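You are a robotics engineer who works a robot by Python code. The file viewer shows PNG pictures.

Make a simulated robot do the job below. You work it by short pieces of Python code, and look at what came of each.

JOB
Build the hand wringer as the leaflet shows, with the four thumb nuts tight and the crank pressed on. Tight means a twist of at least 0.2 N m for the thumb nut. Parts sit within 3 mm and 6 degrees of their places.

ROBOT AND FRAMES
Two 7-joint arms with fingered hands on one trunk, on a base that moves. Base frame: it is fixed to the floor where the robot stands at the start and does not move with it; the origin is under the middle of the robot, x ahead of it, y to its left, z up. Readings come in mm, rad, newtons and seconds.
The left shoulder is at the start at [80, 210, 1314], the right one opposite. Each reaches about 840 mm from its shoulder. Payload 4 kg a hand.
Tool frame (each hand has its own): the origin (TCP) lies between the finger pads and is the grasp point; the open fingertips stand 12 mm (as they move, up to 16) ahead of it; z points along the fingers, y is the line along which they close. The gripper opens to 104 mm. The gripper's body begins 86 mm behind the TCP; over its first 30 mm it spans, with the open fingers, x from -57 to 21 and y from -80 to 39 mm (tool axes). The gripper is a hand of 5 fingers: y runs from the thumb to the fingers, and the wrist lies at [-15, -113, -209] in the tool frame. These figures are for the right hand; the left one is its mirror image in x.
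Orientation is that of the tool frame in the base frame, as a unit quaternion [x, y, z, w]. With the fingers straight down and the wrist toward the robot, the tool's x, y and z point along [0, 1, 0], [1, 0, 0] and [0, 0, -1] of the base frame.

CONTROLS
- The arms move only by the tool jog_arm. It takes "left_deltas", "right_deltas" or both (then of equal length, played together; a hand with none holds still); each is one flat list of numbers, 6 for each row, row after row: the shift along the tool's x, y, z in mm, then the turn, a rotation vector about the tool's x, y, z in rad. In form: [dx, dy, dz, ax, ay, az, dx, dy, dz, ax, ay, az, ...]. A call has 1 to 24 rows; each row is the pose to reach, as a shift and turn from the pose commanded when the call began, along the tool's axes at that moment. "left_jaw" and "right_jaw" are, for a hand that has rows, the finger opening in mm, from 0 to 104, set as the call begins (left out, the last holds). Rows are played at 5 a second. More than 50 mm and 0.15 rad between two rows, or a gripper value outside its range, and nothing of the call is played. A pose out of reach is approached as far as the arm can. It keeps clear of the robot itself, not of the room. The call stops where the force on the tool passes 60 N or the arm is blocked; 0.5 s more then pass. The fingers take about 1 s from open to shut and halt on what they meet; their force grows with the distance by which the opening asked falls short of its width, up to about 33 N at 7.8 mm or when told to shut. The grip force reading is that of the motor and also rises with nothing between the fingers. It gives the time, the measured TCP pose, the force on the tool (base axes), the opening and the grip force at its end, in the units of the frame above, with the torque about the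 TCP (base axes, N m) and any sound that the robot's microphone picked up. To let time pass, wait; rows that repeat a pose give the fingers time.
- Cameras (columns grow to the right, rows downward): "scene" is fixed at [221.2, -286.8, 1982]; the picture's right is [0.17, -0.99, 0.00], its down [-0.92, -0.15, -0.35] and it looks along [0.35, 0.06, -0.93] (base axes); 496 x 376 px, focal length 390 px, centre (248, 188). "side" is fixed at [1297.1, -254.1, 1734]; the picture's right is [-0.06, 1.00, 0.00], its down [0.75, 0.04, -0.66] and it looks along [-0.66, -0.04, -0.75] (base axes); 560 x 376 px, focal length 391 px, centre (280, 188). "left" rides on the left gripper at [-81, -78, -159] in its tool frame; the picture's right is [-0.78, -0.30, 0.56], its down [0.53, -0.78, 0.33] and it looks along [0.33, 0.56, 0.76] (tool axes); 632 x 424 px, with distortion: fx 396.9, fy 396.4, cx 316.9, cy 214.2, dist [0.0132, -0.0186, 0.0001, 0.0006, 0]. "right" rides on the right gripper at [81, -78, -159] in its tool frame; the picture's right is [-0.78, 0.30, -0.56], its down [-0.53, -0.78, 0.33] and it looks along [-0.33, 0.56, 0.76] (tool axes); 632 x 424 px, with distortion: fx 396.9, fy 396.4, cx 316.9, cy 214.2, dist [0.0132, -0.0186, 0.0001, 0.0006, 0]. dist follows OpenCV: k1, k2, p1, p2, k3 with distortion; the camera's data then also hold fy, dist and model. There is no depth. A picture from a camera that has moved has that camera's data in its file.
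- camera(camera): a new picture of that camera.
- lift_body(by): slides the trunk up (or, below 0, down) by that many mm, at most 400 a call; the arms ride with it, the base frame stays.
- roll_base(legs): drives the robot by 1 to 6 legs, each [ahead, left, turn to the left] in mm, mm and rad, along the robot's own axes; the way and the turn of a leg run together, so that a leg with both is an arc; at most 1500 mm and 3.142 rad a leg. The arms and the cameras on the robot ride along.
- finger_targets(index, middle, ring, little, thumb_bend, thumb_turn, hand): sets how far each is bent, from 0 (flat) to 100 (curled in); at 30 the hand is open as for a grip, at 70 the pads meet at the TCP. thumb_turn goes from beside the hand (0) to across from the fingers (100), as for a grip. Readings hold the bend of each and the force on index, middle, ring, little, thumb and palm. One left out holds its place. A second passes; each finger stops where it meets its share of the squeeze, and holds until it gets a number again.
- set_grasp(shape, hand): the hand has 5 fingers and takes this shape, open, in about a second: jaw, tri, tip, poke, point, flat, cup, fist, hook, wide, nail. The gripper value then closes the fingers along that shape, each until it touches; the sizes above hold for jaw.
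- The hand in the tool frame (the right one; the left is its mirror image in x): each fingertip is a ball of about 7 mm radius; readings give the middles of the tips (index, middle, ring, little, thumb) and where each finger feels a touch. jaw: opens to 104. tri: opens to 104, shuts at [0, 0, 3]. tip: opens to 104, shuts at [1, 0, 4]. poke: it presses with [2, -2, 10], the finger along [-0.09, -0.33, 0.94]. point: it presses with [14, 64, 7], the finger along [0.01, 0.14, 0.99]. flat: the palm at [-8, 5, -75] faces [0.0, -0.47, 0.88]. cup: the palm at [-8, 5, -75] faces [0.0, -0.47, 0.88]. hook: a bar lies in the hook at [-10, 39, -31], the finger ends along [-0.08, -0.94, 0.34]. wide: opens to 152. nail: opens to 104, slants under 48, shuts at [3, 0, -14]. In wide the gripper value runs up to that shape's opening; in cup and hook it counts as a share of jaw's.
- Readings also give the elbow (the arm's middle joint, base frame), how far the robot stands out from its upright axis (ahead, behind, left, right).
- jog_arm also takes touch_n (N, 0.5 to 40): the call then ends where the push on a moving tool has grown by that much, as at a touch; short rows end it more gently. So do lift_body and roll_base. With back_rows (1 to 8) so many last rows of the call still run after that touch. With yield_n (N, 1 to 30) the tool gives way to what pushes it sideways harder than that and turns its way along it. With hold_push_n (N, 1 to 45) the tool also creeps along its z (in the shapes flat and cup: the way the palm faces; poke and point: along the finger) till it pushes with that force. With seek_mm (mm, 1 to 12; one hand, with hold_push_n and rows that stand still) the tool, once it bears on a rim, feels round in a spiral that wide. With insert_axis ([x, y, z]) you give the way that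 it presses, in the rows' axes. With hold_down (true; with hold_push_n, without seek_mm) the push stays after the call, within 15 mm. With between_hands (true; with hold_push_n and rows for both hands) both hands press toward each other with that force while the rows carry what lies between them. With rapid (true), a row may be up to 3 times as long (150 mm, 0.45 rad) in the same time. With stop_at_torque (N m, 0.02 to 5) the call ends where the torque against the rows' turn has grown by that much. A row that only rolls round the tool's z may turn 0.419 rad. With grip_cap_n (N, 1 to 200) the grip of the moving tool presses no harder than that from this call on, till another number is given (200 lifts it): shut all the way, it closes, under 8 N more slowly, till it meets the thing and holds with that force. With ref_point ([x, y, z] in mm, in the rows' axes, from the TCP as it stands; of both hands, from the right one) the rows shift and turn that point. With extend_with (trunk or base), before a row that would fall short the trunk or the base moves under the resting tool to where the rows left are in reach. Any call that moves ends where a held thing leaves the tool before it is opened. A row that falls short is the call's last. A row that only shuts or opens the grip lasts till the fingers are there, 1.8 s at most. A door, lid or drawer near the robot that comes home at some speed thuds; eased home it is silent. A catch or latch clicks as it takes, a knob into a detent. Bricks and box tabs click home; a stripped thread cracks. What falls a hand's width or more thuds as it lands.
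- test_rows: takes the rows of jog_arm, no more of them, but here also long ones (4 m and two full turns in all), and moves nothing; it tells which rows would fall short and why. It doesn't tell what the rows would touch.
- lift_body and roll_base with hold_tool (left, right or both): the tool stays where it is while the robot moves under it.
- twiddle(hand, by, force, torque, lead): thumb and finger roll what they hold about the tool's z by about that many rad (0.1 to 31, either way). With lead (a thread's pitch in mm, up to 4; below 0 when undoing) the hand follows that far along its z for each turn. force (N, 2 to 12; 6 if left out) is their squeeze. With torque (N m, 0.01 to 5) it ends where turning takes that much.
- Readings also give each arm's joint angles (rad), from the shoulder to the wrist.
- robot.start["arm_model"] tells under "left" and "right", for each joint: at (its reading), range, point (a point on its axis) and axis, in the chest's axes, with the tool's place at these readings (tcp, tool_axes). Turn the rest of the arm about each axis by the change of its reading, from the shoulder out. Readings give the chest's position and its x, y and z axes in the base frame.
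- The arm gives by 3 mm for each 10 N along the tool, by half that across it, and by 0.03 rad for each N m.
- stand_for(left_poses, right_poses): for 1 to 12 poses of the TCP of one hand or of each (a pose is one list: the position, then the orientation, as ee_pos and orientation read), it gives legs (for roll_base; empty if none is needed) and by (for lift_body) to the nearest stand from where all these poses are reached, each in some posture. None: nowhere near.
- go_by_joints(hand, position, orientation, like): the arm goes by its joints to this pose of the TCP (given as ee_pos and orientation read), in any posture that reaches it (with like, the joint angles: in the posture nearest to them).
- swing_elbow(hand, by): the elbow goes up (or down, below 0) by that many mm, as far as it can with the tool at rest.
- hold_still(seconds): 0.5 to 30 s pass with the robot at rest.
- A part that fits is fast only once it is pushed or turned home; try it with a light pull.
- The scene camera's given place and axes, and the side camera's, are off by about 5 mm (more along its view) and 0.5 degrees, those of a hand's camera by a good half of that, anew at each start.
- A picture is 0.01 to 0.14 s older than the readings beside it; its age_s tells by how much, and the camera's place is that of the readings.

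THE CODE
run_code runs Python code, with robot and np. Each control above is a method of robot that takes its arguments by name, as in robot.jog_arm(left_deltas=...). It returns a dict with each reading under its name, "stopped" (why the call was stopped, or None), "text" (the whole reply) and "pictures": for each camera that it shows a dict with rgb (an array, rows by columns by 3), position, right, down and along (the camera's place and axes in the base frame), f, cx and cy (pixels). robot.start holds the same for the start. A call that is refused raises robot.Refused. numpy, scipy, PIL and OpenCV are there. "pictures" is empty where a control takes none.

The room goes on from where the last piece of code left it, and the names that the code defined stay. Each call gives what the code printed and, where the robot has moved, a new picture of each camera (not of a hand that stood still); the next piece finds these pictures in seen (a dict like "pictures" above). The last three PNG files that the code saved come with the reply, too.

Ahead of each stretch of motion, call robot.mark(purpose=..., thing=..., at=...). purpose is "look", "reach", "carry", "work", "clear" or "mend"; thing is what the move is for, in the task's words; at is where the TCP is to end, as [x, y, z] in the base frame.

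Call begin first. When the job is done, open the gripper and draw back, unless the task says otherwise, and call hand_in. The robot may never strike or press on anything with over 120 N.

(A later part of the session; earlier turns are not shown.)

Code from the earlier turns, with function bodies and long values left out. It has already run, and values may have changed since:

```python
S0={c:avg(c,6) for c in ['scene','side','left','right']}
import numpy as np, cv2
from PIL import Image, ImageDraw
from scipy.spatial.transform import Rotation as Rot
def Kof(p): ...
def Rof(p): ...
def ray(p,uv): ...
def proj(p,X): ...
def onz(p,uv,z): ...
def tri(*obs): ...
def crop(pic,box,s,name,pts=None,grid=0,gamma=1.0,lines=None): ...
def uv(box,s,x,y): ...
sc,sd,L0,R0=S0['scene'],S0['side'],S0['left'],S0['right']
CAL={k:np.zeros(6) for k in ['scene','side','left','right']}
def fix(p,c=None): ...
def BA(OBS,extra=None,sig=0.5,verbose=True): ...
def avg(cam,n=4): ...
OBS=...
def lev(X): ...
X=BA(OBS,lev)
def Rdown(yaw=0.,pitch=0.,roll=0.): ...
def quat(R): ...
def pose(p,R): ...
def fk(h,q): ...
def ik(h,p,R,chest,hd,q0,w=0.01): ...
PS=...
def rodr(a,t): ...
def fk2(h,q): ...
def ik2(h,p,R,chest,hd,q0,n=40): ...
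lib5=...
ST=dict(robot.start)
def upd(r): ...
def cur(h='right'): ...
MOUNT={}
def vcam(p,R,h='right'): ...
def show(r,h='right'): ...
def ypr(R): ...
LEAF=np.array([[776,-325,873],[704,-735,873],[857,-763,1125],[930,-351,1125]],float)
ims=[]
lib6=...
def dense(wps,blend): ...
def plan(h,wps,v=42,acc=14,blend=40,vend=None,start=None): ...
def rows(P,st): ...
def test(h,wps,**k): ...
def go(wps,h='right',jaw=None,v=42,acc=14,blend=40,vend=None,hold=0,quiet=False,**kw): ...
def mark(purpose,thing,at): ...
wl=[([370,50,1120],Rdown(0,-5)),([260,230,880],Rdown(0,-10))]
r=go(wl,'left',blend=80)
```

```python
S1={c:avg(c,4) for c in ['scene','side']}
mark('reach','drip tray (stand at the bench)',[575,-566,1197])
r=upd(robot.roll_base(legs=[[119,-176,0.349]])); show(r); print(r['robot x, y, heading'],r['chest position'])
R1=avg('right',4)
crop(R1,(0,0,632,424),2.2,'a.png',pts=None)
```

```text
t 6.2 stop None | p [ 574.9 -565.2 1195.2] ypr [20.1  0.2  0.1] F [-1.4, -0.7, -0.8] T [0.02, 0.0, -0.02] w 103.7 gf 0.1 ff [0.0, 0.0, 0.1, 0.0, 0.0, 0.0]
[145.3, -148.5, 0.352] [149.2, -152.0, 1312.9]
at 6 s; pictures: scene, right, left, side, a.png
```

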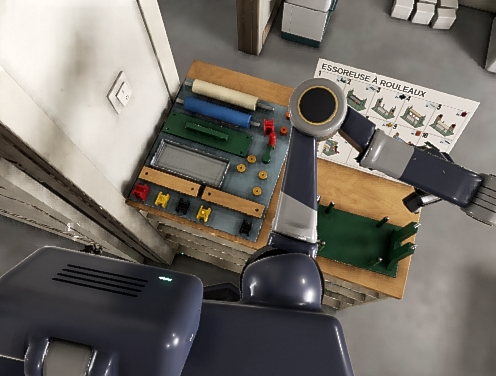

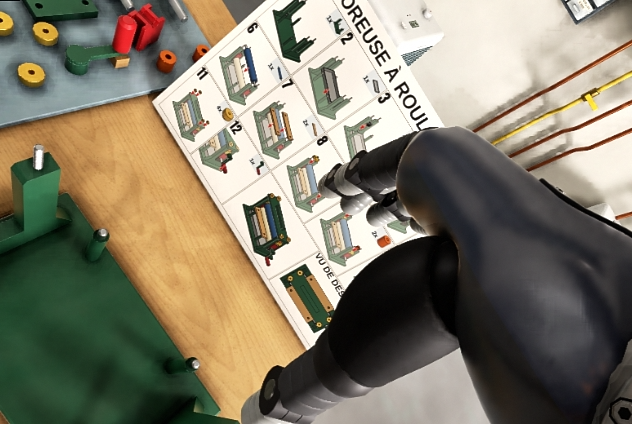

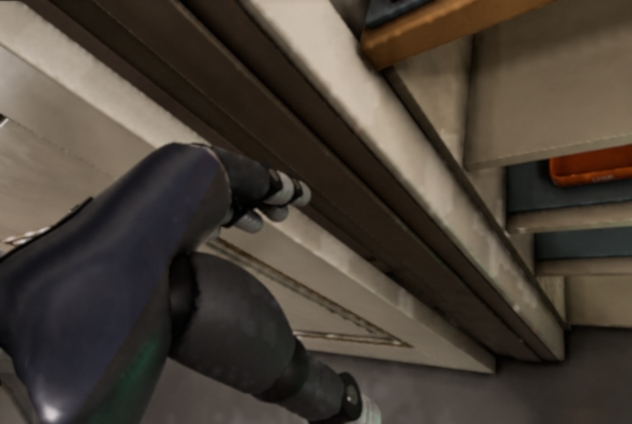

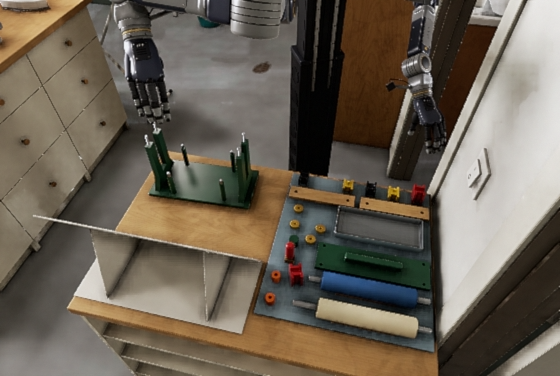

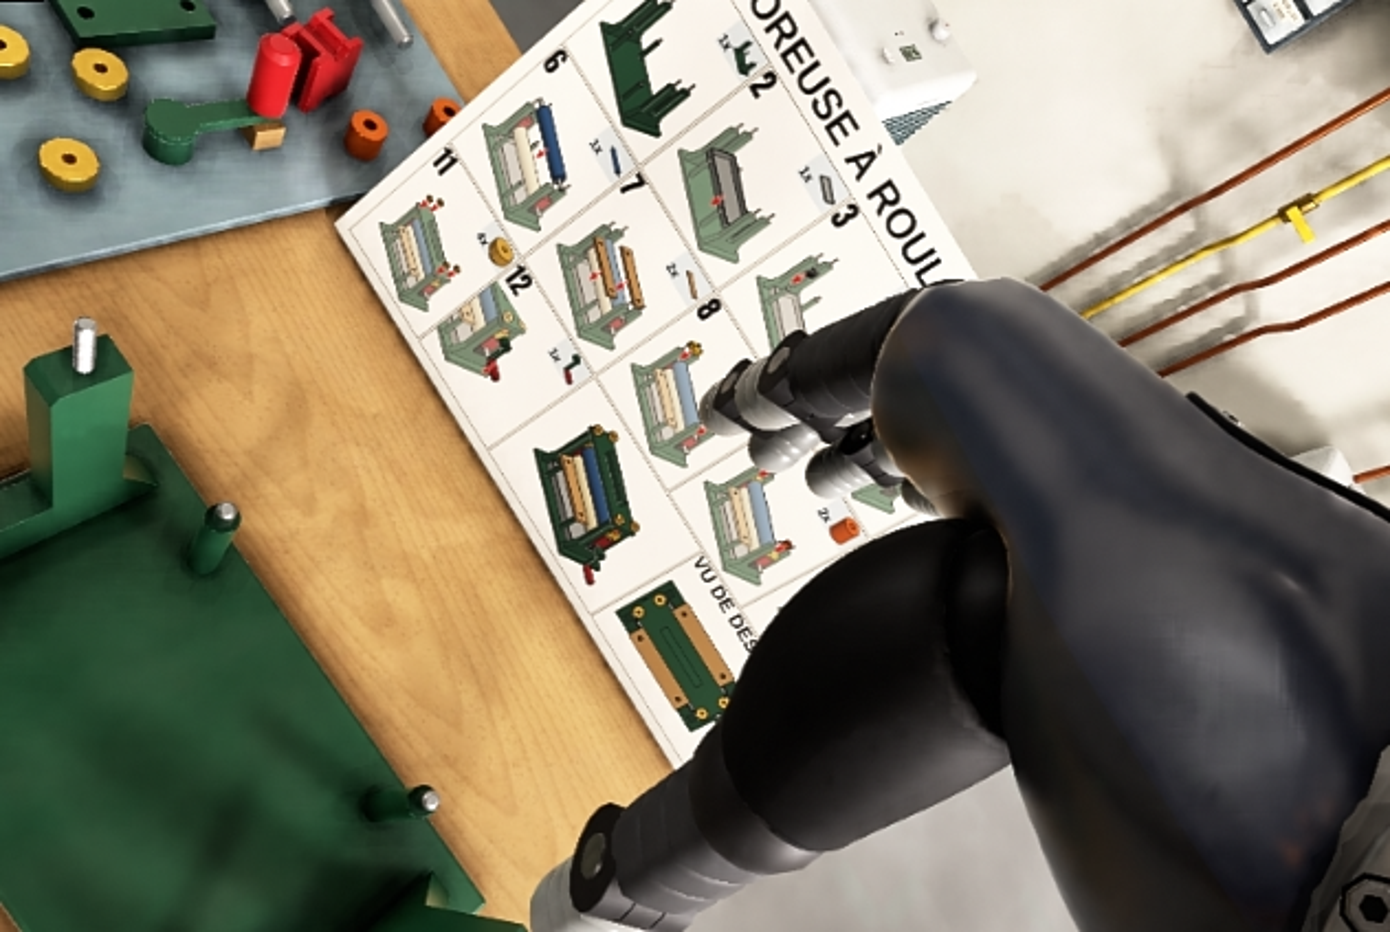

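```python
def leafview(pic,s=3.2,box=(0,0,415,295)):
    BL,BR,TR,TL=LEAF; ex=(BR-BL)/np.linalg.norm(BR-BL); ey=BL-TL; ey-=ex*(ey@ex); ey/=np.linalg.norm(ey)
    us,vs=np.meshgrid(np.arange(box[0],box[2],1/s),np.arange(box[1],box[3],1/s))
    Pq=TL+us.reshape(-1,1)*ex+vs.reshape(-1,1)*ey
    q=proj(fix(pic),Pq).astype(np.float32).reshape(*us.shape,2)-0.5
    return cv2.remap(pic['rgb'],q[...,0],q[...,1],cv2.INTER_LANCZOS4)
Image.fromarray(leafview(R1,4.2,(0,30,340,300))).save('a.png')
Image.fromarray(leafview(R0,4.2,(90,30,420,300))).save('b.png')
crop(fix(R1),(0,0,300,424),3,'c.png',pts=np.array(list(X.values())))
```

```text
at 6 s; pictures: a.png, b.png, c.png
```

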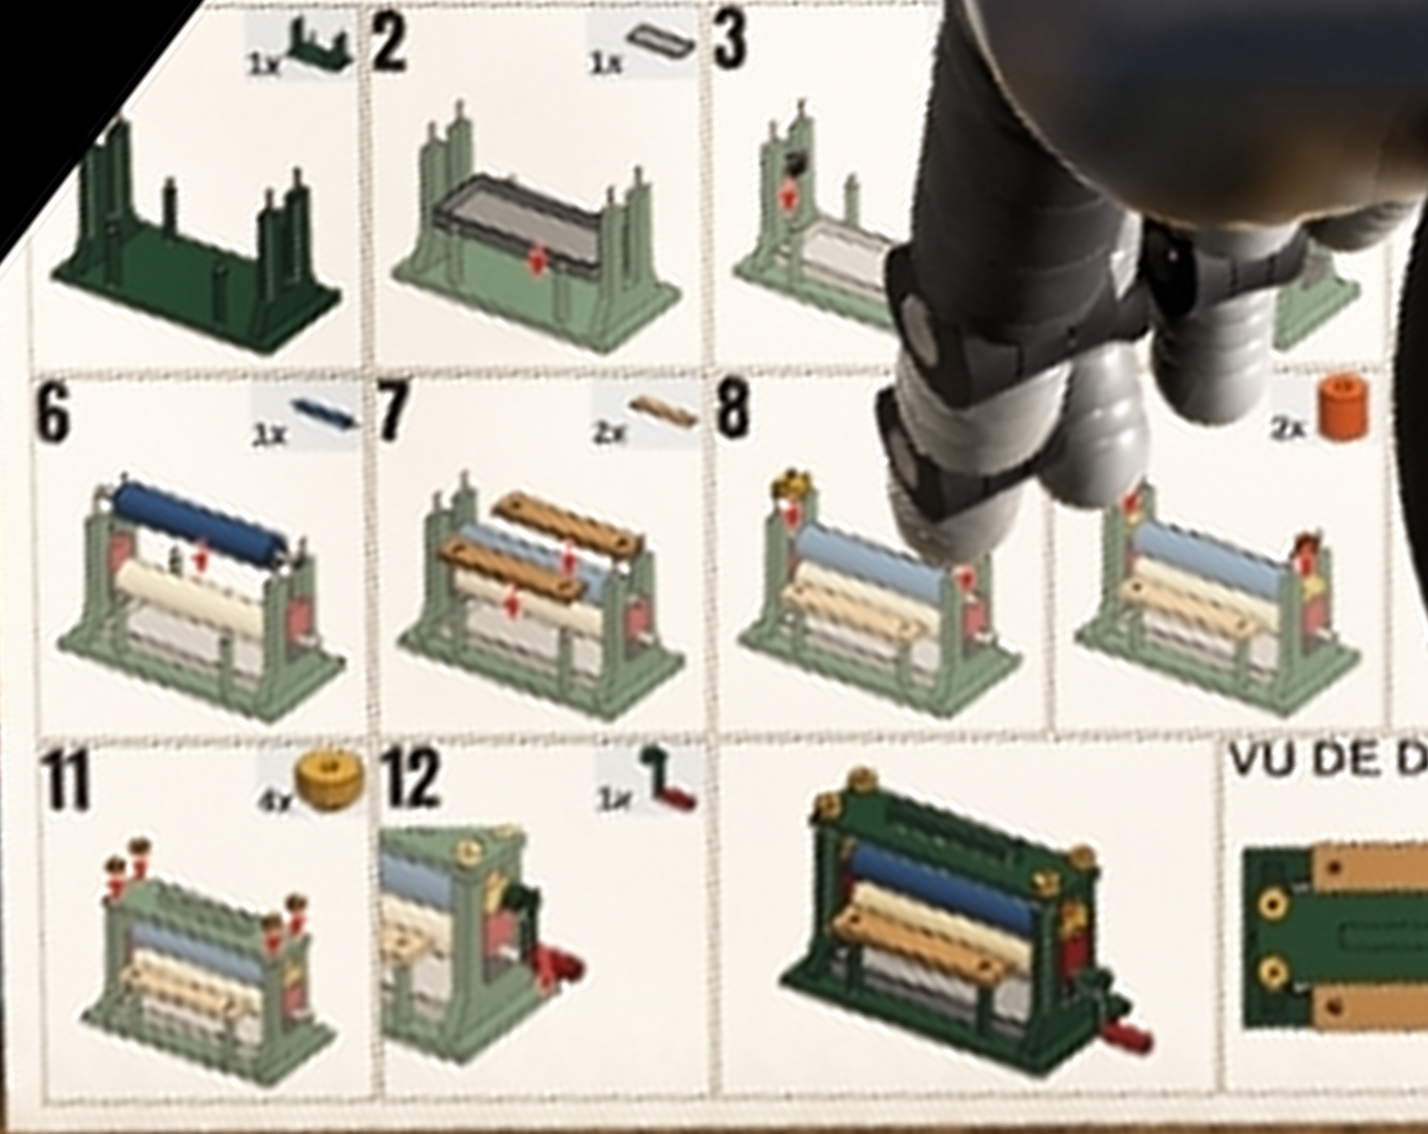

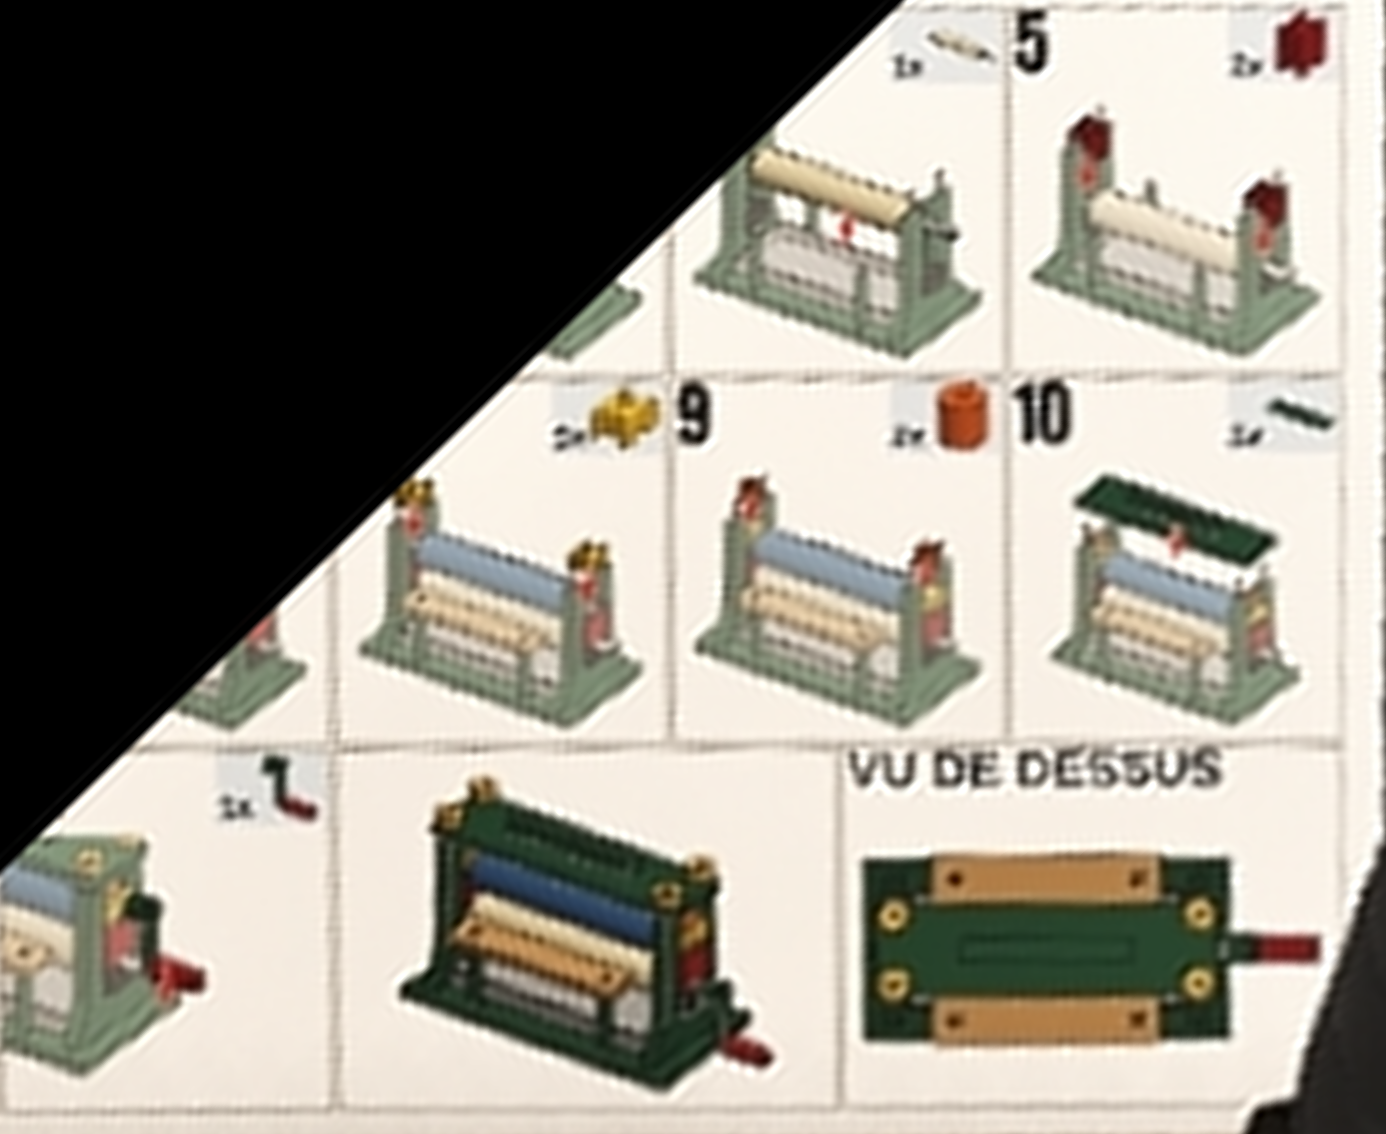

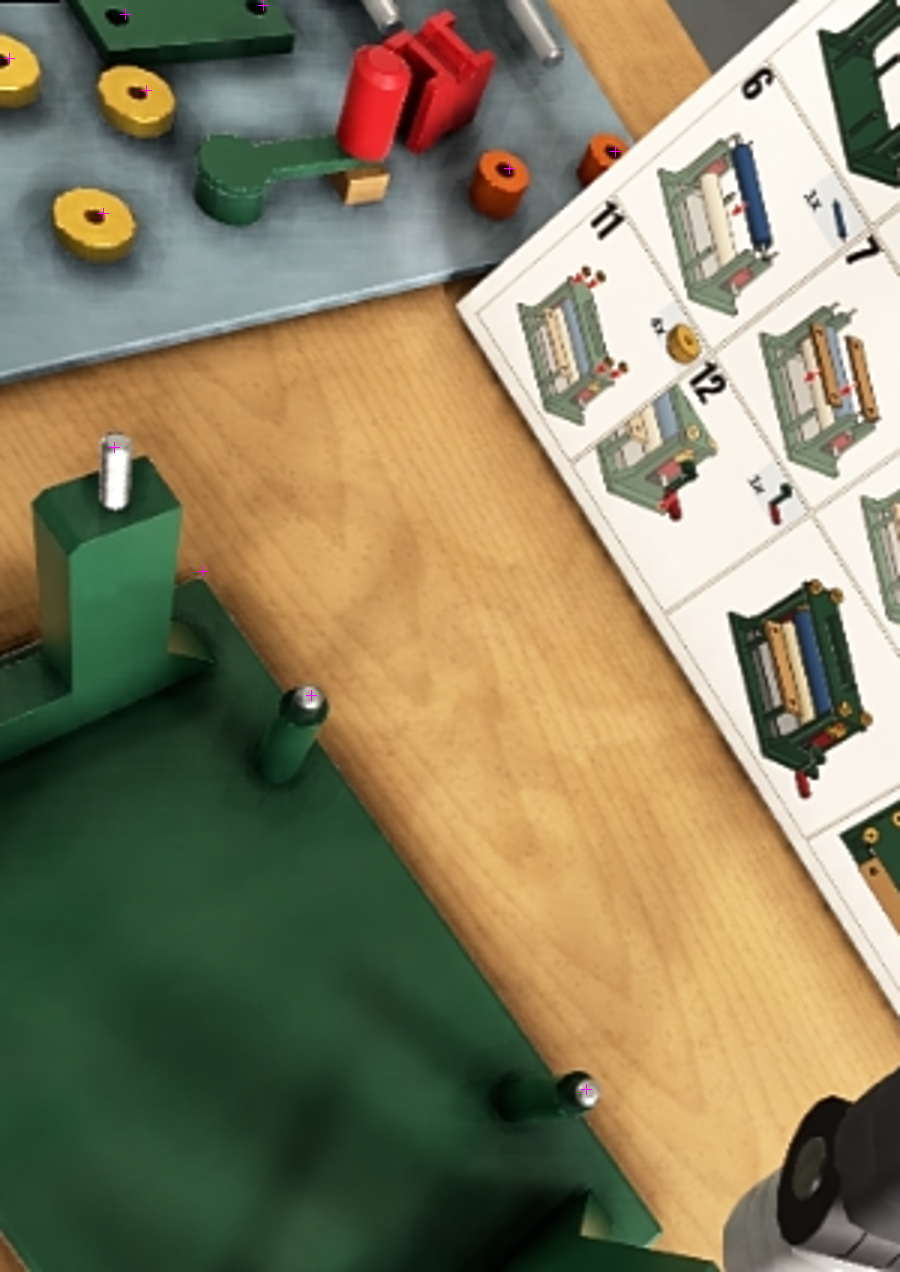

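```python
c3=((0,0),3)
for n,(x,y) in {'nut3':(95,216),'nut1':(136,92),'tp_nearR':(117,16),'or1':(506,168),'or2':(608,152),'pinLfar':(310,696),'pinRfar':(587,1093),'studLfar':(116,441)}.items(): OBS[n].append((R1,uv(*c3,x,y)))
X=BA(OBS,lev)
w=[([620,-330,1150],Rdown(5)),([690,-40,1010],Rdown(-10))]
t=test('right',w,blend=120)
```

```text
scene [-0.29 -1.    3.18] [-0.47 -0.55 -0.07]
side [ 1.82 -1.52 -4.28] [0.02 0.21 0.08]
left [ 0.37 -0.   -3.46] [-0.1  -0.16 -0.1 ]
right [-1.24  1.48  0.46] [0.12 0.09 0.08]
studLnear [ 508.79 -391.13 1058.85] [0.7, 0.5, 0.1]
studLfar [ 565.29 -396.76 1058.76] [1.4, 0.9, 0.1]
studRnear [ 479.68 -640.27 1058.95] [0.2, 0.4]
studRfar [ 533.38 -646.77 1058.94] [0.2, 0.3]
pinLnear [ 473.7  -437.79  958.76] [0.1, 0.0]
pinLfar [ 588.91 -451.38  958.7 ] [0.2, 0.3, 0.3, 0.2]
pinRnear [ 456.06 -586.94  958.82] [0.5, 0.3, 0.2]
pinRfar [ 570.39 -600.72  958.83] [0.4, 0.3, 0.1, 0.1]
cornLfar [ 613.17 -377.79  875.46] [0.6, 0.6]
cornLnear [ 466.86 -362.35  873.39] [0.3, 0.1]
nut1 [ 716.42 -202.81  886.59] [0.0, 0.1, 0.4, 0.4]
nut2 [ 681.36 -176.7   886.58] [0.3, 0.1, 0.1]
nut3 [ 669.47 -245.47  886.51] [0.2, 0.2, 0.1]
nut4 [ 615.5  -236.4   886.55] [0.1, 0.1]
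or1 [ 829.89 -286.67  892.8 ] [0.6, 0.4, 0.1, 0.6]
or2 [ 887.28 -296.53  892.53] [0.3, 0.5, 0.3]
tp_farR [ 788.86 -176.45  882.86] [0.5, 0.0, 0.2]
tp_nearR [ 733.6  -167.13  882.89] [0.2, 0.1, 0.0, 0.1]
tp_farL [830.61  69.11 882.92] [0.2, 0.1, 0.1]
tp_nearL [774.92  79.02 882.88] [0.2, 0.0, 0.1]
b1L [614.52 102.96 888.41] [0.1, 0.1, 0.0]
b1R [589.3  -44.71 888.37] [0.1, 0.1, 0.0]
b2L [581.69 -98.3  888.39] [0.2, 0.1, 0.1]
b2R [ 556.4  -245.7   888.39] [0.1, 0.1]
y1 [542.28  36.72 892.8 ] [0.2, 0.9, 0.3]
y2 [520.33 -93.72 896.17] [0.3, 0.2, 0.1]
trayFR [ 696.87 -138.61  891.15] [0.3, 0.6, 0.1]
trayNR [ 606.55 -124.12  890.07] [0.1, 0.0]
trayFL [733.39  81.34 893.11] [0.2, 0.1]
trayNL [643.37  97.25 892.55] [0.5, 0.2]
16 rows: right hand would fall short: row 14, 15, 16 (row 14: joint 7 at its end (1 is at the shoulder); short by 24.0 mm and 0.017 rad; another posture of the arm reaches the last pose; with extend_with the robot looks for a place from which the rows are in reach)
right fingertips at the last pose, as now bent (base frame): [[745.0, -44.0, 1009.0], [743.0, -61.0, 1008.0], [740.0, -77.0, 1012.0], [735.0, -92.0, 1031.0], [629.0, -29.0, 1010.0]]
at 6 s; pictures: scene, side
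```

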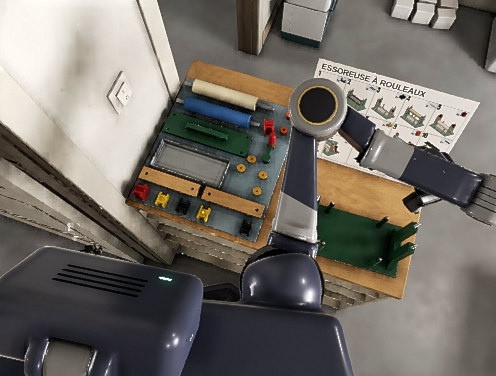

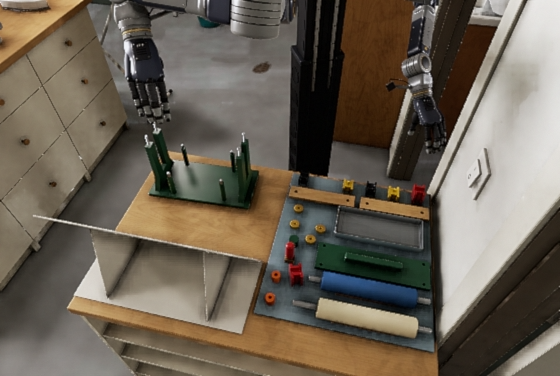

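```python
ch=np.array(ST['chest position']); hd=0.352
qn=np.array([0.3,0.9,0.6,1.4,-0.3,-1.2,0.0])
for n,(p,R) in PS.items():
    q,e,Pj,m=ik2('right',p,R,ch,hd,qn); print(n,q,round(e,1),round(m,2),'elbow',Pj[3].round())
qs=np.array(ST['right_joint angles'])
def jpath(q0,q1,n=10):
    Rc=rodr([0,0,1],hd)
    for t in np.linspace(0,1,n+1):
        a,b,P,A=fk2('right',q0+(q1-q0)*t); print(round(t,1),'tcp',(Rc@a+ch).round(),'z',(Rc@b[:,2]),'wrist',(Rc@P[5]+ch).round(),'elb',(Rc@P[3]+ch).round())
q1,e,Pj,m=ik2('right',[680,-60,1060],Rdown(-10),ch,hd,qn); print(q1,e); jpath(qs,q1)
```

```text
cream [-0.1   1.2   0.36  0.05 -0.85 -0.76  0.88] 15.6 0.01 elbow [ 535. -194. 1189.]
creamUp [-0.18  1.35  0.38  0.46 -0.71 -1.22  0.57] 0.0 0.42 elbow [ 537. -167. 1230.]
or2 [ 0.23  0.8   0.45  0.76  0.06 -0.97 -0.66] 0.0 0.72 elbow [ 494. -288. 1093.]
red1 [-0.61  0.43  0.13  1.34  0.3  -1.22 -0.59] 0.0 0.79 elbow [ 352. -232. 1032.]
red2 [ 0.39  0.95  0.09  0.51  0.58 -1.42 -1.56] 0.0 0.47 elbow [ 526. -327. 1124.]
blk2 [-0.35 -0.31  0.61  1.97  0.79 -1.5  -1.23] 0.0 0.51 elbow [ 205. -381. 1032.]
Rlow [ 1.87  1.11 -1.25  1.05  1.6  -1.91 -2.  ] 56.0 0.0 elbow [ 289. -587. 1175.]
Rhigh [ 1.87  1.62 -1.59  1.16  2.23 -1.82 -1.91] 87.0 0.0 elbow [ 289. -621. 1330.]
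Llow [ 1.83  0.46 -1.04  1.84  1.17 -2.01 -1.38] 12.4 0.0 elbow [ 288. -445. 1040.]
Lhigh [ 1.84  1.09 -1.13  1.93  1.84 -1.81 -0.97] 0.0 0.03 elbow [ 296. -583. 1168.]
mid [ 0.23 -0.29  0.97  1.91  0.64 -1.23 -0.69] 0.0 0.65 elbow [ 197. -316. 1029.]
midhigh [ 1.77  0.57 -0.41  2.23  0.84 -2.01 -0.22] 30.4 0.0 elbow [ 308. -466. 1051.]
nearb [ 0.18 -0.52  1.13  2.15  0.85 -1.34 -0.6 ] 0.0 0.41 elbow [ 137. -330. 1057.]
nutR [ 1.83  0.65 -0.18  1.62  0.92 -2.01 -1.12] 42.3 0.0 elbow [ 305. -487. 1064.]
nutL [ 1.49  0.18 -0.32  2.36  0.85 -2.01 -0.72] 56.3 0.0 elbow [ 302. -354. 1015.]
tray [-0.66  0.54  0.43  1.17 -0.69 -1.22  0.86] 0.0 0.79 elbow [ 360. -199. 1047.]
top [-0.5   0.69  0.44  0.95 -0.71 -1.1   0.77] 0.0 0.9 elbow [ 405. -181. 1072.]
Rlow2 [ 0.13  0.57  1.29  1.89 -0.85 -1.38  0.37] 0.0 0.62 elbow [ 443. -267. 1059.]
Rhigh2 [ 0.19  1.27  1.3   1.97 -1.36 -1.29 -0.04] 0.0 0.59 elbow [ 571. -257. 1219.]
[-1.05  0.87  0.94  1.63 -1.02 -1.48  0.35] 4.602649920770331e-13
0.0 tcp [ 572. -564. 1198.] z [ 0. -0. -1.] wrist [ 470. -617. 1407.] elb [ 575. -336. 1416.]
0.1 tcp [ 521. -605. 1163.] z [-0.4  -0.33 -0.85] wrist [ 521. -586. 1400.] elb [ 583. -292. 1385.]
0.2 tcp [ 488. -659. 1199.] z [-0.58 -0.69 -0.44] wrist [ 567. -545. 1393.] elb [ 582. -248. 1353.]
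0.3 tcp [ 515. -695. 1292.] z [-0.41 -0.91  0.1 ] wrist [ 606. -495. 1384.] elb [ 570. -204. 1320.]
0.4 tcp [ 609. -673. 1398.] z [ 0.03 -0.83  0.55] wrist [ 637. -438. 1374.] elb [ 548. -164. 1287.]
0.5 tcp [ 737. -572. 1467.] z [ 0.53 -0.46  0.71] wrist [ 657. -374. 1362.] elb [ 518. -130. 1255.]
0.6 tcp [ 846. -410. 1463.] z [0.85 0.05 0.52] wrist [ 664. -307. 1348.] elb [ 481. -104. 1223.]
0.7 tcp [ 892. -235. 1385.] z [0.88 0.47 0.06] wrist [ 659. -238. 1332.] elb [ 439.  -88. 1192.]
0.8 tcp [ 863. -104. 1262.] z [ 0.65  0.6  -0.47] wrist [ 640. -171. 1313.] elb [ 396.  -82. 1163.]
0.9 tcp [ 782.  -48. 1140.] z [ 0.31  0.4  -0.86] wrist [ 609. -109. 1293.] elb [ 353.  -86. 1136.]
1.0 tcp [ 680.  -60. 1060.] z [ 0.  0. -1.] wrist [ 566.  -55. 1269.] elb [ 314. -100. 1111.]
at 6 s; pictures: none, as the robot has not moved
```

```python
rng=np.random.default_rng(0)
def best(p,R,ch,hd,n=8):
    res=[]
    for i in range(n):
        q0=qn+rng.normal(0,1,7)*np.array([.9,.6,.9,.3,.8,.2,.6])*(i>0)
        q,e,Pj,m=ik2('right',p,R,ch,hd,q0,30)
        if e<2 and q[5]<0: res.append((m,q,Pj[3]))
    return sorted(res,key=lambda a:-a[0])
for dz in (110,):
  for n,(p,R) in PS.items():
    b=best(p,R,ch+[0,0,dz],hd); print(dz,n,[(round(m,2),list(q.round(1)),list(el.round())) for m,q,el in (b[:1]+b[-1:])].__repr__().replace('np.float64',''))
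```

```text
110 cream []
110 creamUp [((0.28), [(-0.0), (1.2), (-0.6), (0.3), (0.1), (-1.0), (0.9)], [(559.0), (-234.0), (1313.0)]), ((0.28), [(-0.2), (1.3), (1.1), (0.3), (-1.5), (-0.9), (0.6)], [(521.0), (-145.0), (1337.0)])]
110 or2 [((0.1), [(0.4), (0.9), (0.5), (0.1), (0.1), (-0.5), (-0.9)], [(521.0), (-317.0), (1228.0)]), ((0.1), [(0.3), (1.0), (1.5), (0.1), (-0.8), (-0.5), (-1.0)], [(540.0), (-295.0), (1255.0)])]
110 red1 [((0.97), [(-0.6), (0.4), (0.2), (1.0), (0.4), (-0.9), (-0.8)], [(343.0), (-236.0), (1140.0)]), ((0.07), [(-0.1), (1.3), (-2.5), (1.0), (0.3), (-0.1), (1.7)], [(556.0), (-194.0), (1353.0)])]
110 red2 []
110 blk2 [((0.77), [(-0.2), (-0.3), (0.4), (1.6), (0.8), (-1.2), (-1.5)], [(200.0), (-364.0), (1141.0)]), ((0.14), [(1.6), (0.9), (-2.4), (1.6), (1.3), (-0.4), (-0.9)], [(370.0), (-557.0), (1255.0)])]
110 Rlow [((0.15), [(-1.2), (-1.0), (1.8), (0.8), (1.5), (-1.7), (-2.2)], [(279.0), (-572.0), (1259.0)]), ((0.0), [(1.6), (0.8), (-0.4), (0.8), (0.7), (-2.0), (-2.4)], [(342.0), (-506.0), (1192.0)])]
110 Rhigh []
110 Llow [((0.45), [(-1.0), (-0.7), (1.4), (1.6), (1.3), (-1.5), (-1.5)], [(237.0), (-510.0), (1197.0)]), ((0.0), [(1.3), (0.1), (-0.3), (1.6), (0.7), (-2.0), (-1.9)], [(300.0), (-338.0), (1123.0)])]
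110 Lhigh [((0.25), [(-1.1), (-0.9), (1.7), (1.9), (1.6), (-1.7), (-1.2)], [(256.0), (-552.0), (1235.0)]), ((0.0), [(1.9), (0.6), (-1.1), (1.9), (1.3), (-2.0), (-1.3)], [(284.0), (-482.0), (1170.0)])]
110 mid [((0.85), [(0.3), (-0.3), (0.8), (1.6), (0.7), (-0.9), (-0.9)], [(189.0), (-316.0), (1141.0)]), ((0.36), [(-0.5), (-0.8), (0.9), (1.6), (0.8), (-0.5), (-0.1)], [(136.0), (-479.0), (1221.0)])]
110 midhigh [((0.41), [(-0.5), (-0.6), (1.6), (2.2), (0.9), (-1.4), (-0.2)], [(159.0), (-437.0), (1181.0)]), ((0.15), [(0.6), (0.2), (0.9), (2.2), (0.4), (-1.9), (-0.8)], [(329.0), (-312.0), (1125.0)])]
110 nearb [((0.71), [(0.9), (-0.3), (0.6), (1.9), (0.7), (-1.2), (-1.0)], [(197.0), (-254.0), (1146.0)]), ((0.28), [(-0.0), (0.6), (2.3), (1.9), (0.1), (-1.6), (-1.8)], [(463.0), (-234.0), (1191.0)])]
110 nutR [((0.33), [(-0.7), (-0.8), (1.8), (1.5), (1.4), (-1.4), (-1.1)], [(161.0), (-493.0), (1215.0)]), ((0.0), [(1.4), (0.5), (0.4), (1.5), (0.5), (-2.0), (-1.6)], [(361.0), (-418.0), (1147.0)])]
110 nutL [((0.39), [(-0.3), (-0.6), (1.0), (2.2), (1.0), (-1.3), (-0.7)], [(135.0), (-411.0), (1184.0)]), ((0.35), [(0.5), (-0.3), (0.6), (2.2), (0.7), (-1.7), (-1.0)], [(203.0), (-297.0), (1137.0)])]
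110 tray [((0.76), [(-0.5), (0.5), (0.1), (0.8), (-0.7), (-1.0), (1.2)], [(381.0), (-223.0), (1153.0)]), ((0.76), [(-0.9), (0.7), (1.2), (0.8), (-1.2), (-0.7), (0.9)], [(340.0), (-141.0), (1187.0)])]
110 top [((0.48), [(-0.2), (0.7), (-0.1), (0.5), (-0.5), (-0.9), (1.2)], [(443.0), (-222.0), (1183.0)]), ((0.48), [(-0.6), (0.9), (1.4), (0.5), (-1.6), (-0.6), (0.9)], [(413.0), (-121.0), (1233.0)])]
110 Rlow2 [((0.8), [(-0.0), (0.3), (1.4), (1.7), (-0.7), (-1.2), (0.7)], [(357.0), (-274.0), (1134.0)]), ((0.03), [(1.8), (1.4), (-2.4), (1.7), (0.7), (-1.2), (2.4)], [(305.0), (-620.0), (1400.0)])]
110 Rhigh2 [((0.65), [(0.1), (0.8), (1.4), (1.9), (-1.0), (-1.3), (0.2)], [(490.0), (-254.0), (1206.0)]), ((0.26), [(1.0), (0.3), (0.1), (1.9), (-0.5), (-1.7), (0.7)], [(352.0), (-361.0), (1132.0)])]
at 6 s; pictures: none, as the robot has not moved
```

```python
p1=[680,-60,1100]
q1,e,Pj,m=ik2('right',p1,Rdown(-10),ch,hd,np.array([-0.6,0.7,0.5,1.6,-0.8,-1.5,0.5])); print(q1,e,m,Pj[3])
mark('reach','drip tray',p1)
try:
    r=upd(robot.go_by_joints(hand='right',position=p1,orientation=quat(Rdown(-10)),like=[float(x) for x in q1])); show(r); print(r['right_joint angles'],r['right_elbow'],r['chest position'])
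    R2=avg('right',4); crop(fix(R2),(0,0,632,424),2.2,'a.png',pts=np.array(list(X.values())))
except robot.Refused as ex: print('refused',ex)
```

```text
[-1.13  1.1   1.1   1.64 -1.23 -1.39  0.23] 2.9433970179877605e-13 0.6131426288982251 [ 299.35  -56.75 1169.61]
t 12.5 stop None | p [ 679.4  -59.9 1100.2] ypr [-9.7 -0.3 -0.2] F [-0.8, 0.0, -0.2] T [-0.01, 0.01, 0.05] w 103.8 gf 0.1 ff [0.0, 0.0, 0.1, 0.1, 0.0, 0.0]
[-1.124, 1.082, 1.073, 1.649, -1.211, -1.412, 0.223] [301.0, -59.5, 1165.6] [147.6, -151.0, 1313.9]
at 12 s; pictures: scene, right, side, a.png
```

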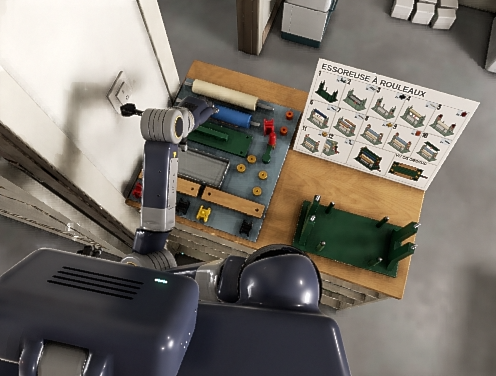

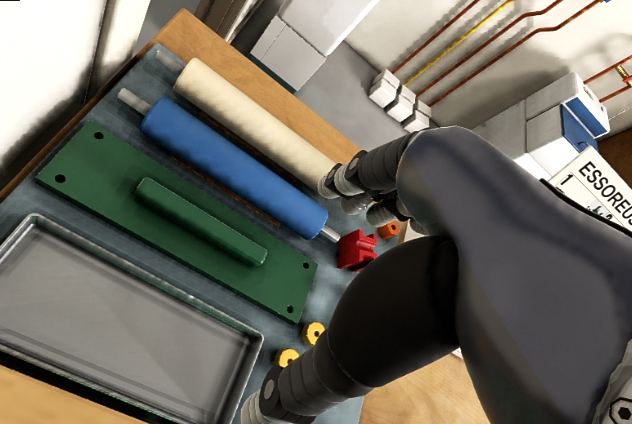

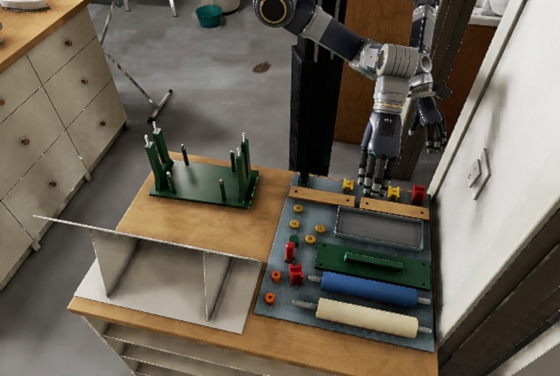

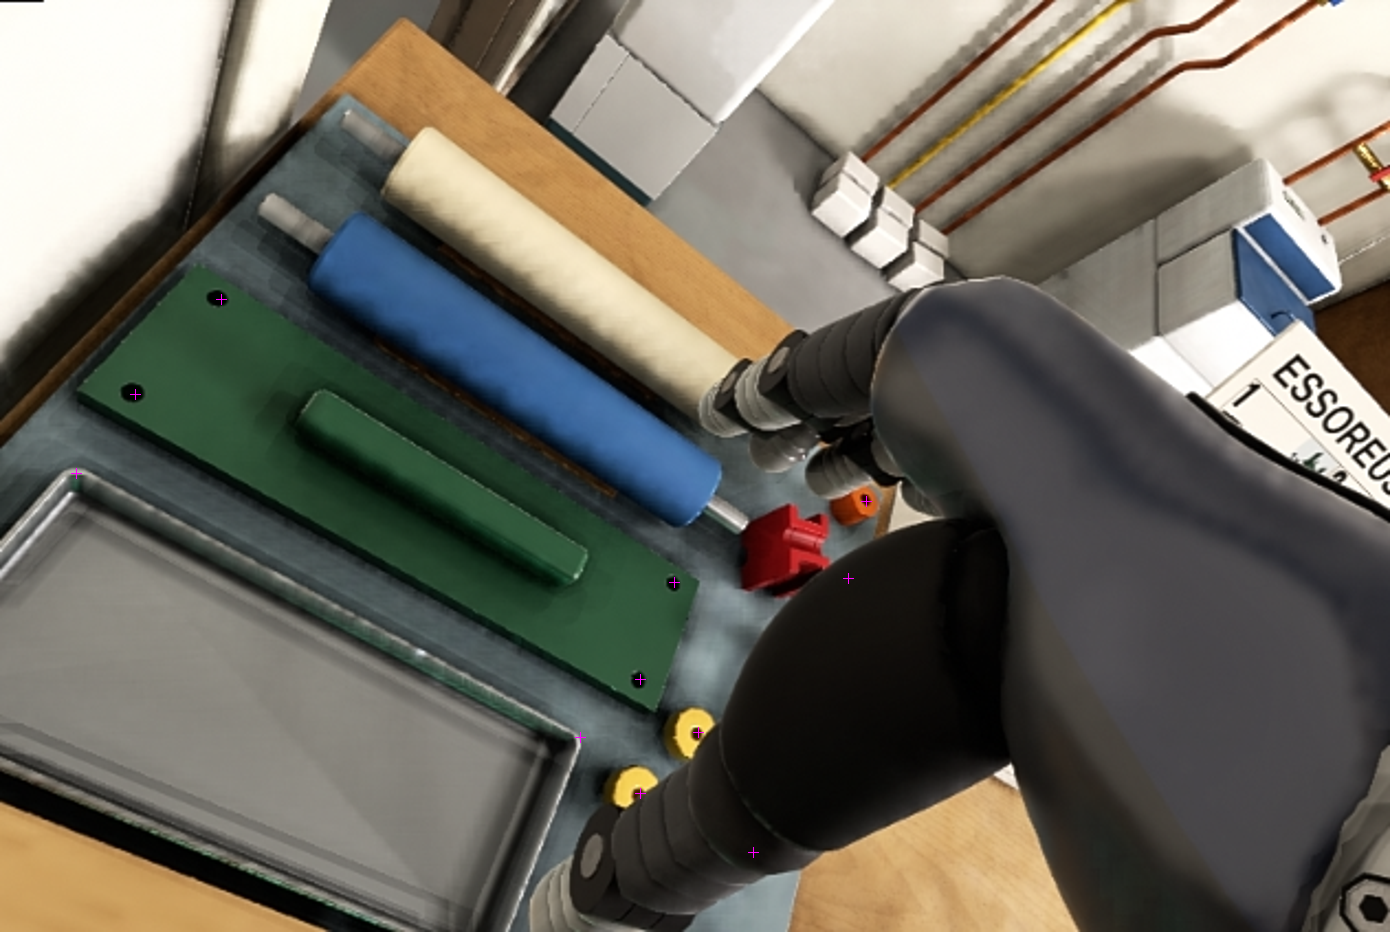

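```python
lib7=r'''
def blob(pic,u,r=6,dark=True):
    "sub-pixel middle of a dark (or bright) spot near u"
    g=pic['rgb'].astype(float).max(2) if dark else -pic['rgb'].astype(float).min(2)
    u=np.array(u,float)
    for it in range(3):
        x0,y0=int(u[0]-r),int(u[1]-r); w=g[y0:y0+2*r+1,x0:x0+2*r+1]; yy,xx=np.mgrid[y0:y0+2*r+1,x0:x0+2*r+1]+0.5
        m=(xx-u[0])**2+(yy-u[1])**2<=r*r; lo=w[m].min(); hi=np.percentile(w[m],70)
        k=np.clip((lo+0.7*(hi-lo)-w)/(0.4*(hi-lo)+1e-6),0,1)*m; u=np.array([(k*xx).sum(),(k*yy).sum()])/k.sum()
    return u
def plane(pic,o,ex,ey,box,s=5,name=None,grid=10,gamma=1.0,polys=None,gridlines=False):
    "picture warped on the plane o+a*ex+b*ey; a to the right, b up"
    a0,a1,b0,b1=box
    A,B=np.meshgrid(a0+(np.arange(int((a1-a0)*s))+.5)/s,b1-(np.arange(int((b1-b0)*s))+.5)/s)
    Pq=np.array(o,float)+A.reshape(-1,1)*np.array(ex,float)+B.reshape(-1,1)*np.array(ey,float)
    q=proj(fix(pic),Pq).astype(np.float32).reshape(*A.shape,2)-0.5
    a=cv2.remap(pic['rgb'],q[...,0],q[...,1],cv2.INTER_CUBIC)
    if gamma!=1: a=(255*(a/255.)**gamma).astype(np.uint8)
    im=Image.fromarray(a); d=ImageDraw.Draw(im)
    if grid:
        for x in range(int(np.ceil(a0/grid))*grid,int(a1)+1,grid):
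            d.line([((x-a0)*s,0),((x-a0)*s,6)],fill=(255,0,255)); d.text(((x-a0)*s+2,6),str(x),fill=(255,0,255))
            for y in range(int(np.ceil(b0/grid))*grid,int(b1)+1,grid):
                d.ellipse([((x-a0)*s-1,(b1-y)*s-1),((x-a0)*s+1,(b1-y)*s+1)],fill=(255,0,255))
        for y in range(int(np.ceil(b0/grid))*grid,int(b1)+1,grid):
            d.line([(0,(b1-y)*s),(6,(b1-y)*s)],fill=(255,0,255)); d.text((8,(b1-y)*s-5),str(y),fill=(255,0,255))
    for Pl in (polys or []): d.line([((x-a0)*s,(b1-y)*s) for x,y in Pl],fill=(0,255,255))
    if name: im.save(name)
    return im
def axes(yaw):
    "u: to the right (seen from the robot), v: ahead"
    t=np.radians(yaw); return np.array([np.sin(t),-np.cos(t),0]),np.array([np.cos(t),np.sin(t),0])
def top(pic,o,yaw,box,**k):
    u,v=axes(yaw); return plane(pic,o,u,v,box,**k)
def rect(a0,a1,b0,b1): return [(a0,b0),(a1,b0),(a1,b1),(a0,b1),(a0,b0)]
def circ(a,b,r): return [(a+r*np.cos(t),b+r*np.sin(t)) for t in np.linspace(0,2*np.pi,33)]
def tile(ims,name,cols=None):
    cols=cols or len(ims); w=max(i.width for i in ims); h=max(i.height for i in ims); rws=(len(ims)+cols-1)//cols
    o=Image.new('RGB',(w*cols,h*rws))
    for k,i in enumerate(ims): o.paste(i,((k%cols)*w,(k//cols)*h))
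    o.save(name)
def tipcircles(pic,r=7,h='right'):
    p,R=cur(h); L=[]; c0=fix(pic)['position']
    for t in ST[h+'_fingertips']:
        c=p+R@np.array(t); d=c-c0; d/=np.linalg.norm(d); a=np.cross(d,[0.3,0.2,1]); a/=np.linalg.norm(a); b=np.cross(d,a)
        L.append([c+r*(a*np.cos(x)+b*np.sin(x)) for x in np.linspace(0,2*np.pi,25)])
    return L
'''
open('lib7.py','w').write(lib7); exec(lib7)
S2={c:avg(c,4) for c in ['scene','side']}
for n in ['tp_farL','tp_nearL','tp_farR','tp_nearR','nut1','or2']:
    u=blob(R2,proj(fix(R2),X[n])[0],r=7 if n[0]=='t' else 4); OBS[n].append((R2,u))
for n in ['pinLnear']:
    u=blob(S2['scene'],proj(fix(S2['scene']),X[n])[0],r=3,dark=False); print(u); OBS[n].append((S2['scene'],u))
X=BA(OBS,lev,verbose=False); print({k:(v[:3].round(1),np.degrees(v[3:]).round(2)) for k,v in CAL.items()})
for n in X: print(n,X[n],end='; ')
o=np.array([670,-21,892.])
tile([top(p,o,-10,(-130,130,-100,100),s=2.7,grid=20,gamma=.8) for p in (R2,S1['scene'],S1['side'],L0)],'a.png',2)
crop(fix(R2),(220,110,460,424),3.5,'b.png',lines=tipcircles(R2))
```

```text
[323.97 242.98]
{'scene': (array([-0.1, -1.1,  3.2]), array([-0.44, -0.61, -0.13])), 'side': (array([ 2.4, -1.3, -5.3]), array([0.  , 0.22, 0.01])), 'left': (array([-0.2,  0. , -3.3]), array([-0.14, -0.24, -0.1 ])), 'right': (array([-1.3,  1.1,  1.8]), array([0.24, 0.04, 0.07]))}
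studLnear [ 509.7  -390.49 1058.63]; studLfar [ 566.2  -396.16 1058.52]; studRnear [ 480.77 -639.57 1058.72]; studRfar [ 534.5  -646.03 1058.71]; pinLnear [ 474.91 -437.09  958.63]; pinLfar [ 589.93 -450.49  958.58]; pinRnear [ 457.25 -586.04  958.7 ]; pinRfar [ 571.6  -599.64  958.69]; cornLfar [ 614.08 -376.77  875.24]; cornLnear [ 467.98 -361.59  873.41]; nut1 [ 717.   -201.77  886.61]; nut2 [ 681.91 -175.55  886.56]; nut3 [ 670.25 -244.46  886.48]; nut4 [ 616.25 -235.34  886.53]; or1 [ 830.6  -285.41  892.72]; or2 [ 888.65 -295.06  892.47]; tp_farR [ 789.29 -175.17  882.64]; tp_nearR [ 734.2  -165.89  882.66]; tp_farL [831.16  70.92 882.7 ]; tp_nearL [775.79  80.36 882.72]; b1L [614.87 104.3  888.28]; b1R [589.73 -43.58 888.23]; b2L [582.15 -97.21 888.25]; b2R [ 557.11 -244.7   888.25]; y1 [542.61  37.89 892.69]; y2 [520.74 -92.7  896.  ]; trayFR [ 697.46 -137.45  890.97]; trayNR [ 607.06 -123.03  889.85]; trayFL [733.85  82.73 893.11]; trayNL [643.74  98.58 892.52];
at 12 s; pictures: a.png, b.png
```

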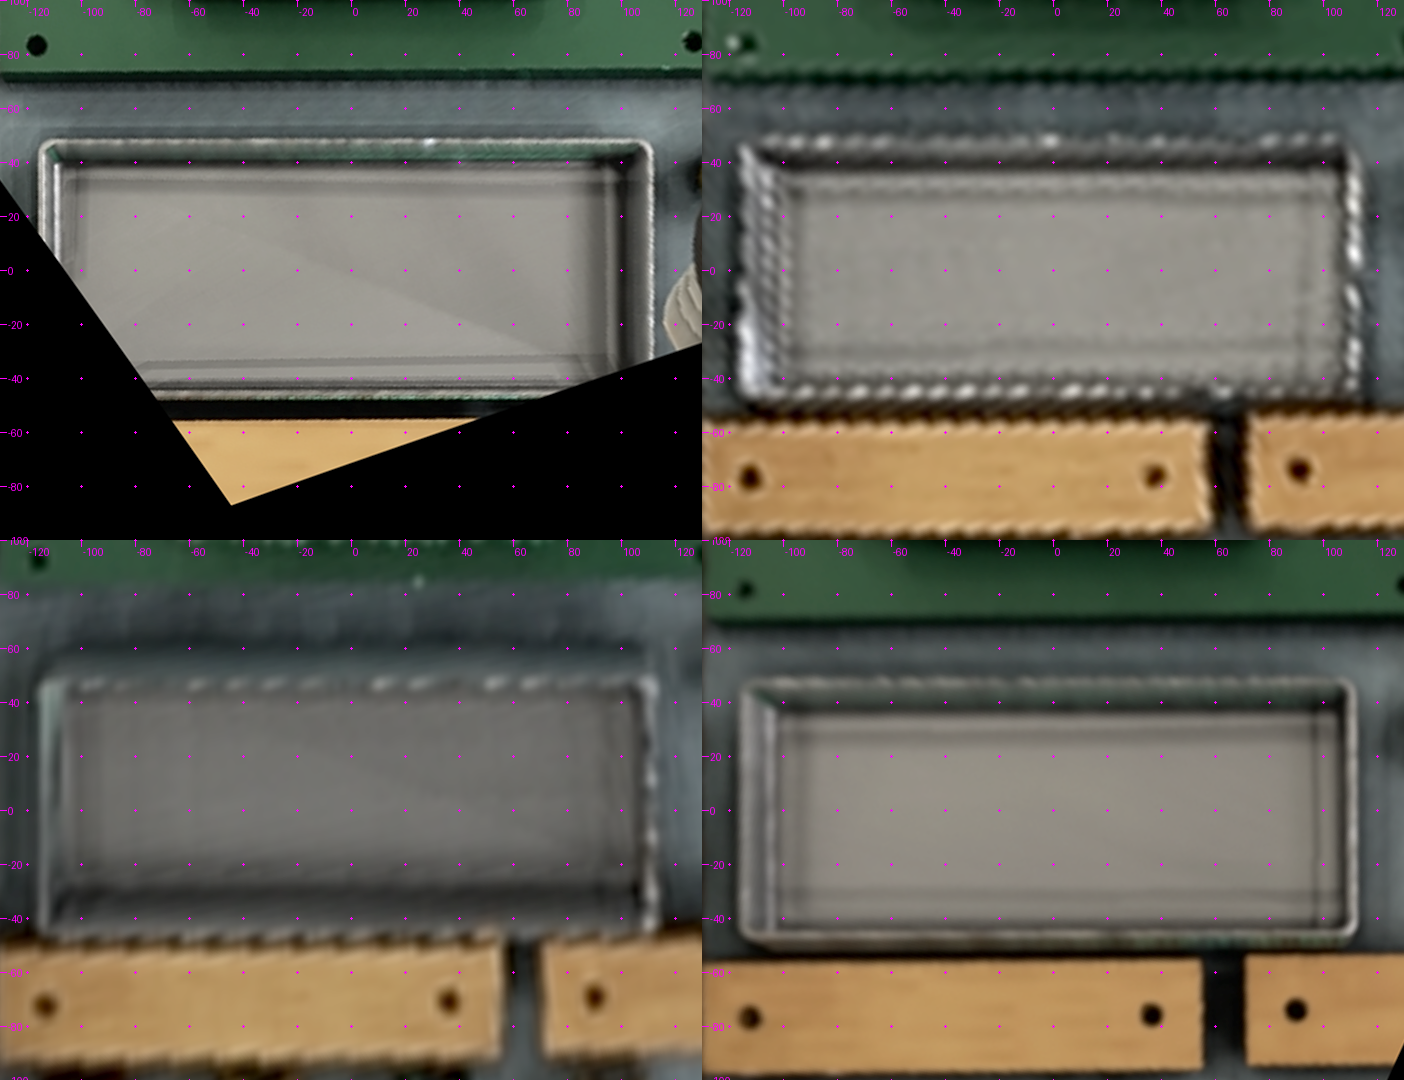

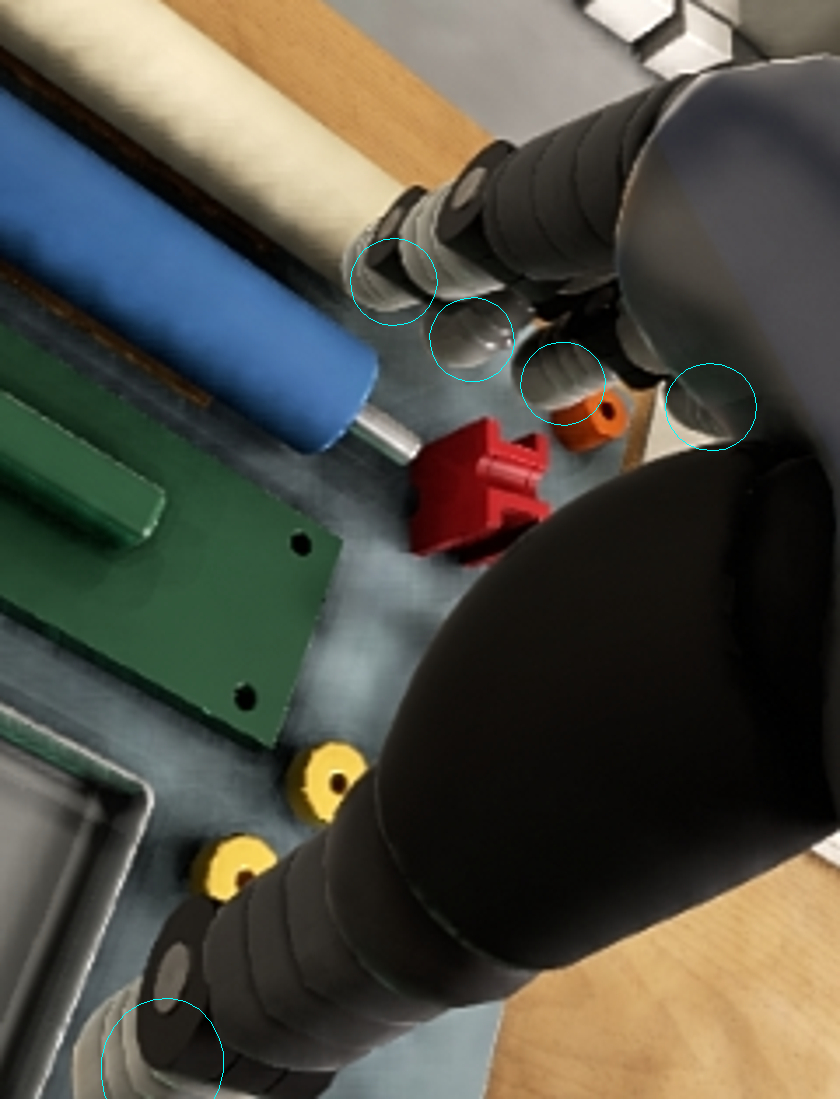

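```python
FO=np.array([523.1,-518.2,0]); FY=-6.9; U,V=axes(FY); Z=np.array([0,0,1.])
def W(u,v,z): return FO+u*U+v*V+z*Z
ims=[plane(p,W(-116,0,0),V,Z,(-80,80,860,1070),s=3.4,grid=10,gamma=.7) for p in (R0,R1)]
ims+=[top(p,W(-125,0,1036),FY,(-40,40,-52,52),s=6.8,grid=10,gamma=.7) for p in (R0,R1)]
tile(ims,'a.png',2)
ims=[top(p,W(0,0,875),FY,(-170,170,-100,100),s=2.1,grid=20,gamma=.7) for p in (R0,R1,S2['scene'],S2['side'])]
tile(ims,'b.png',2)
```

```text
at 12 s; pictures: a.png, b.png
```

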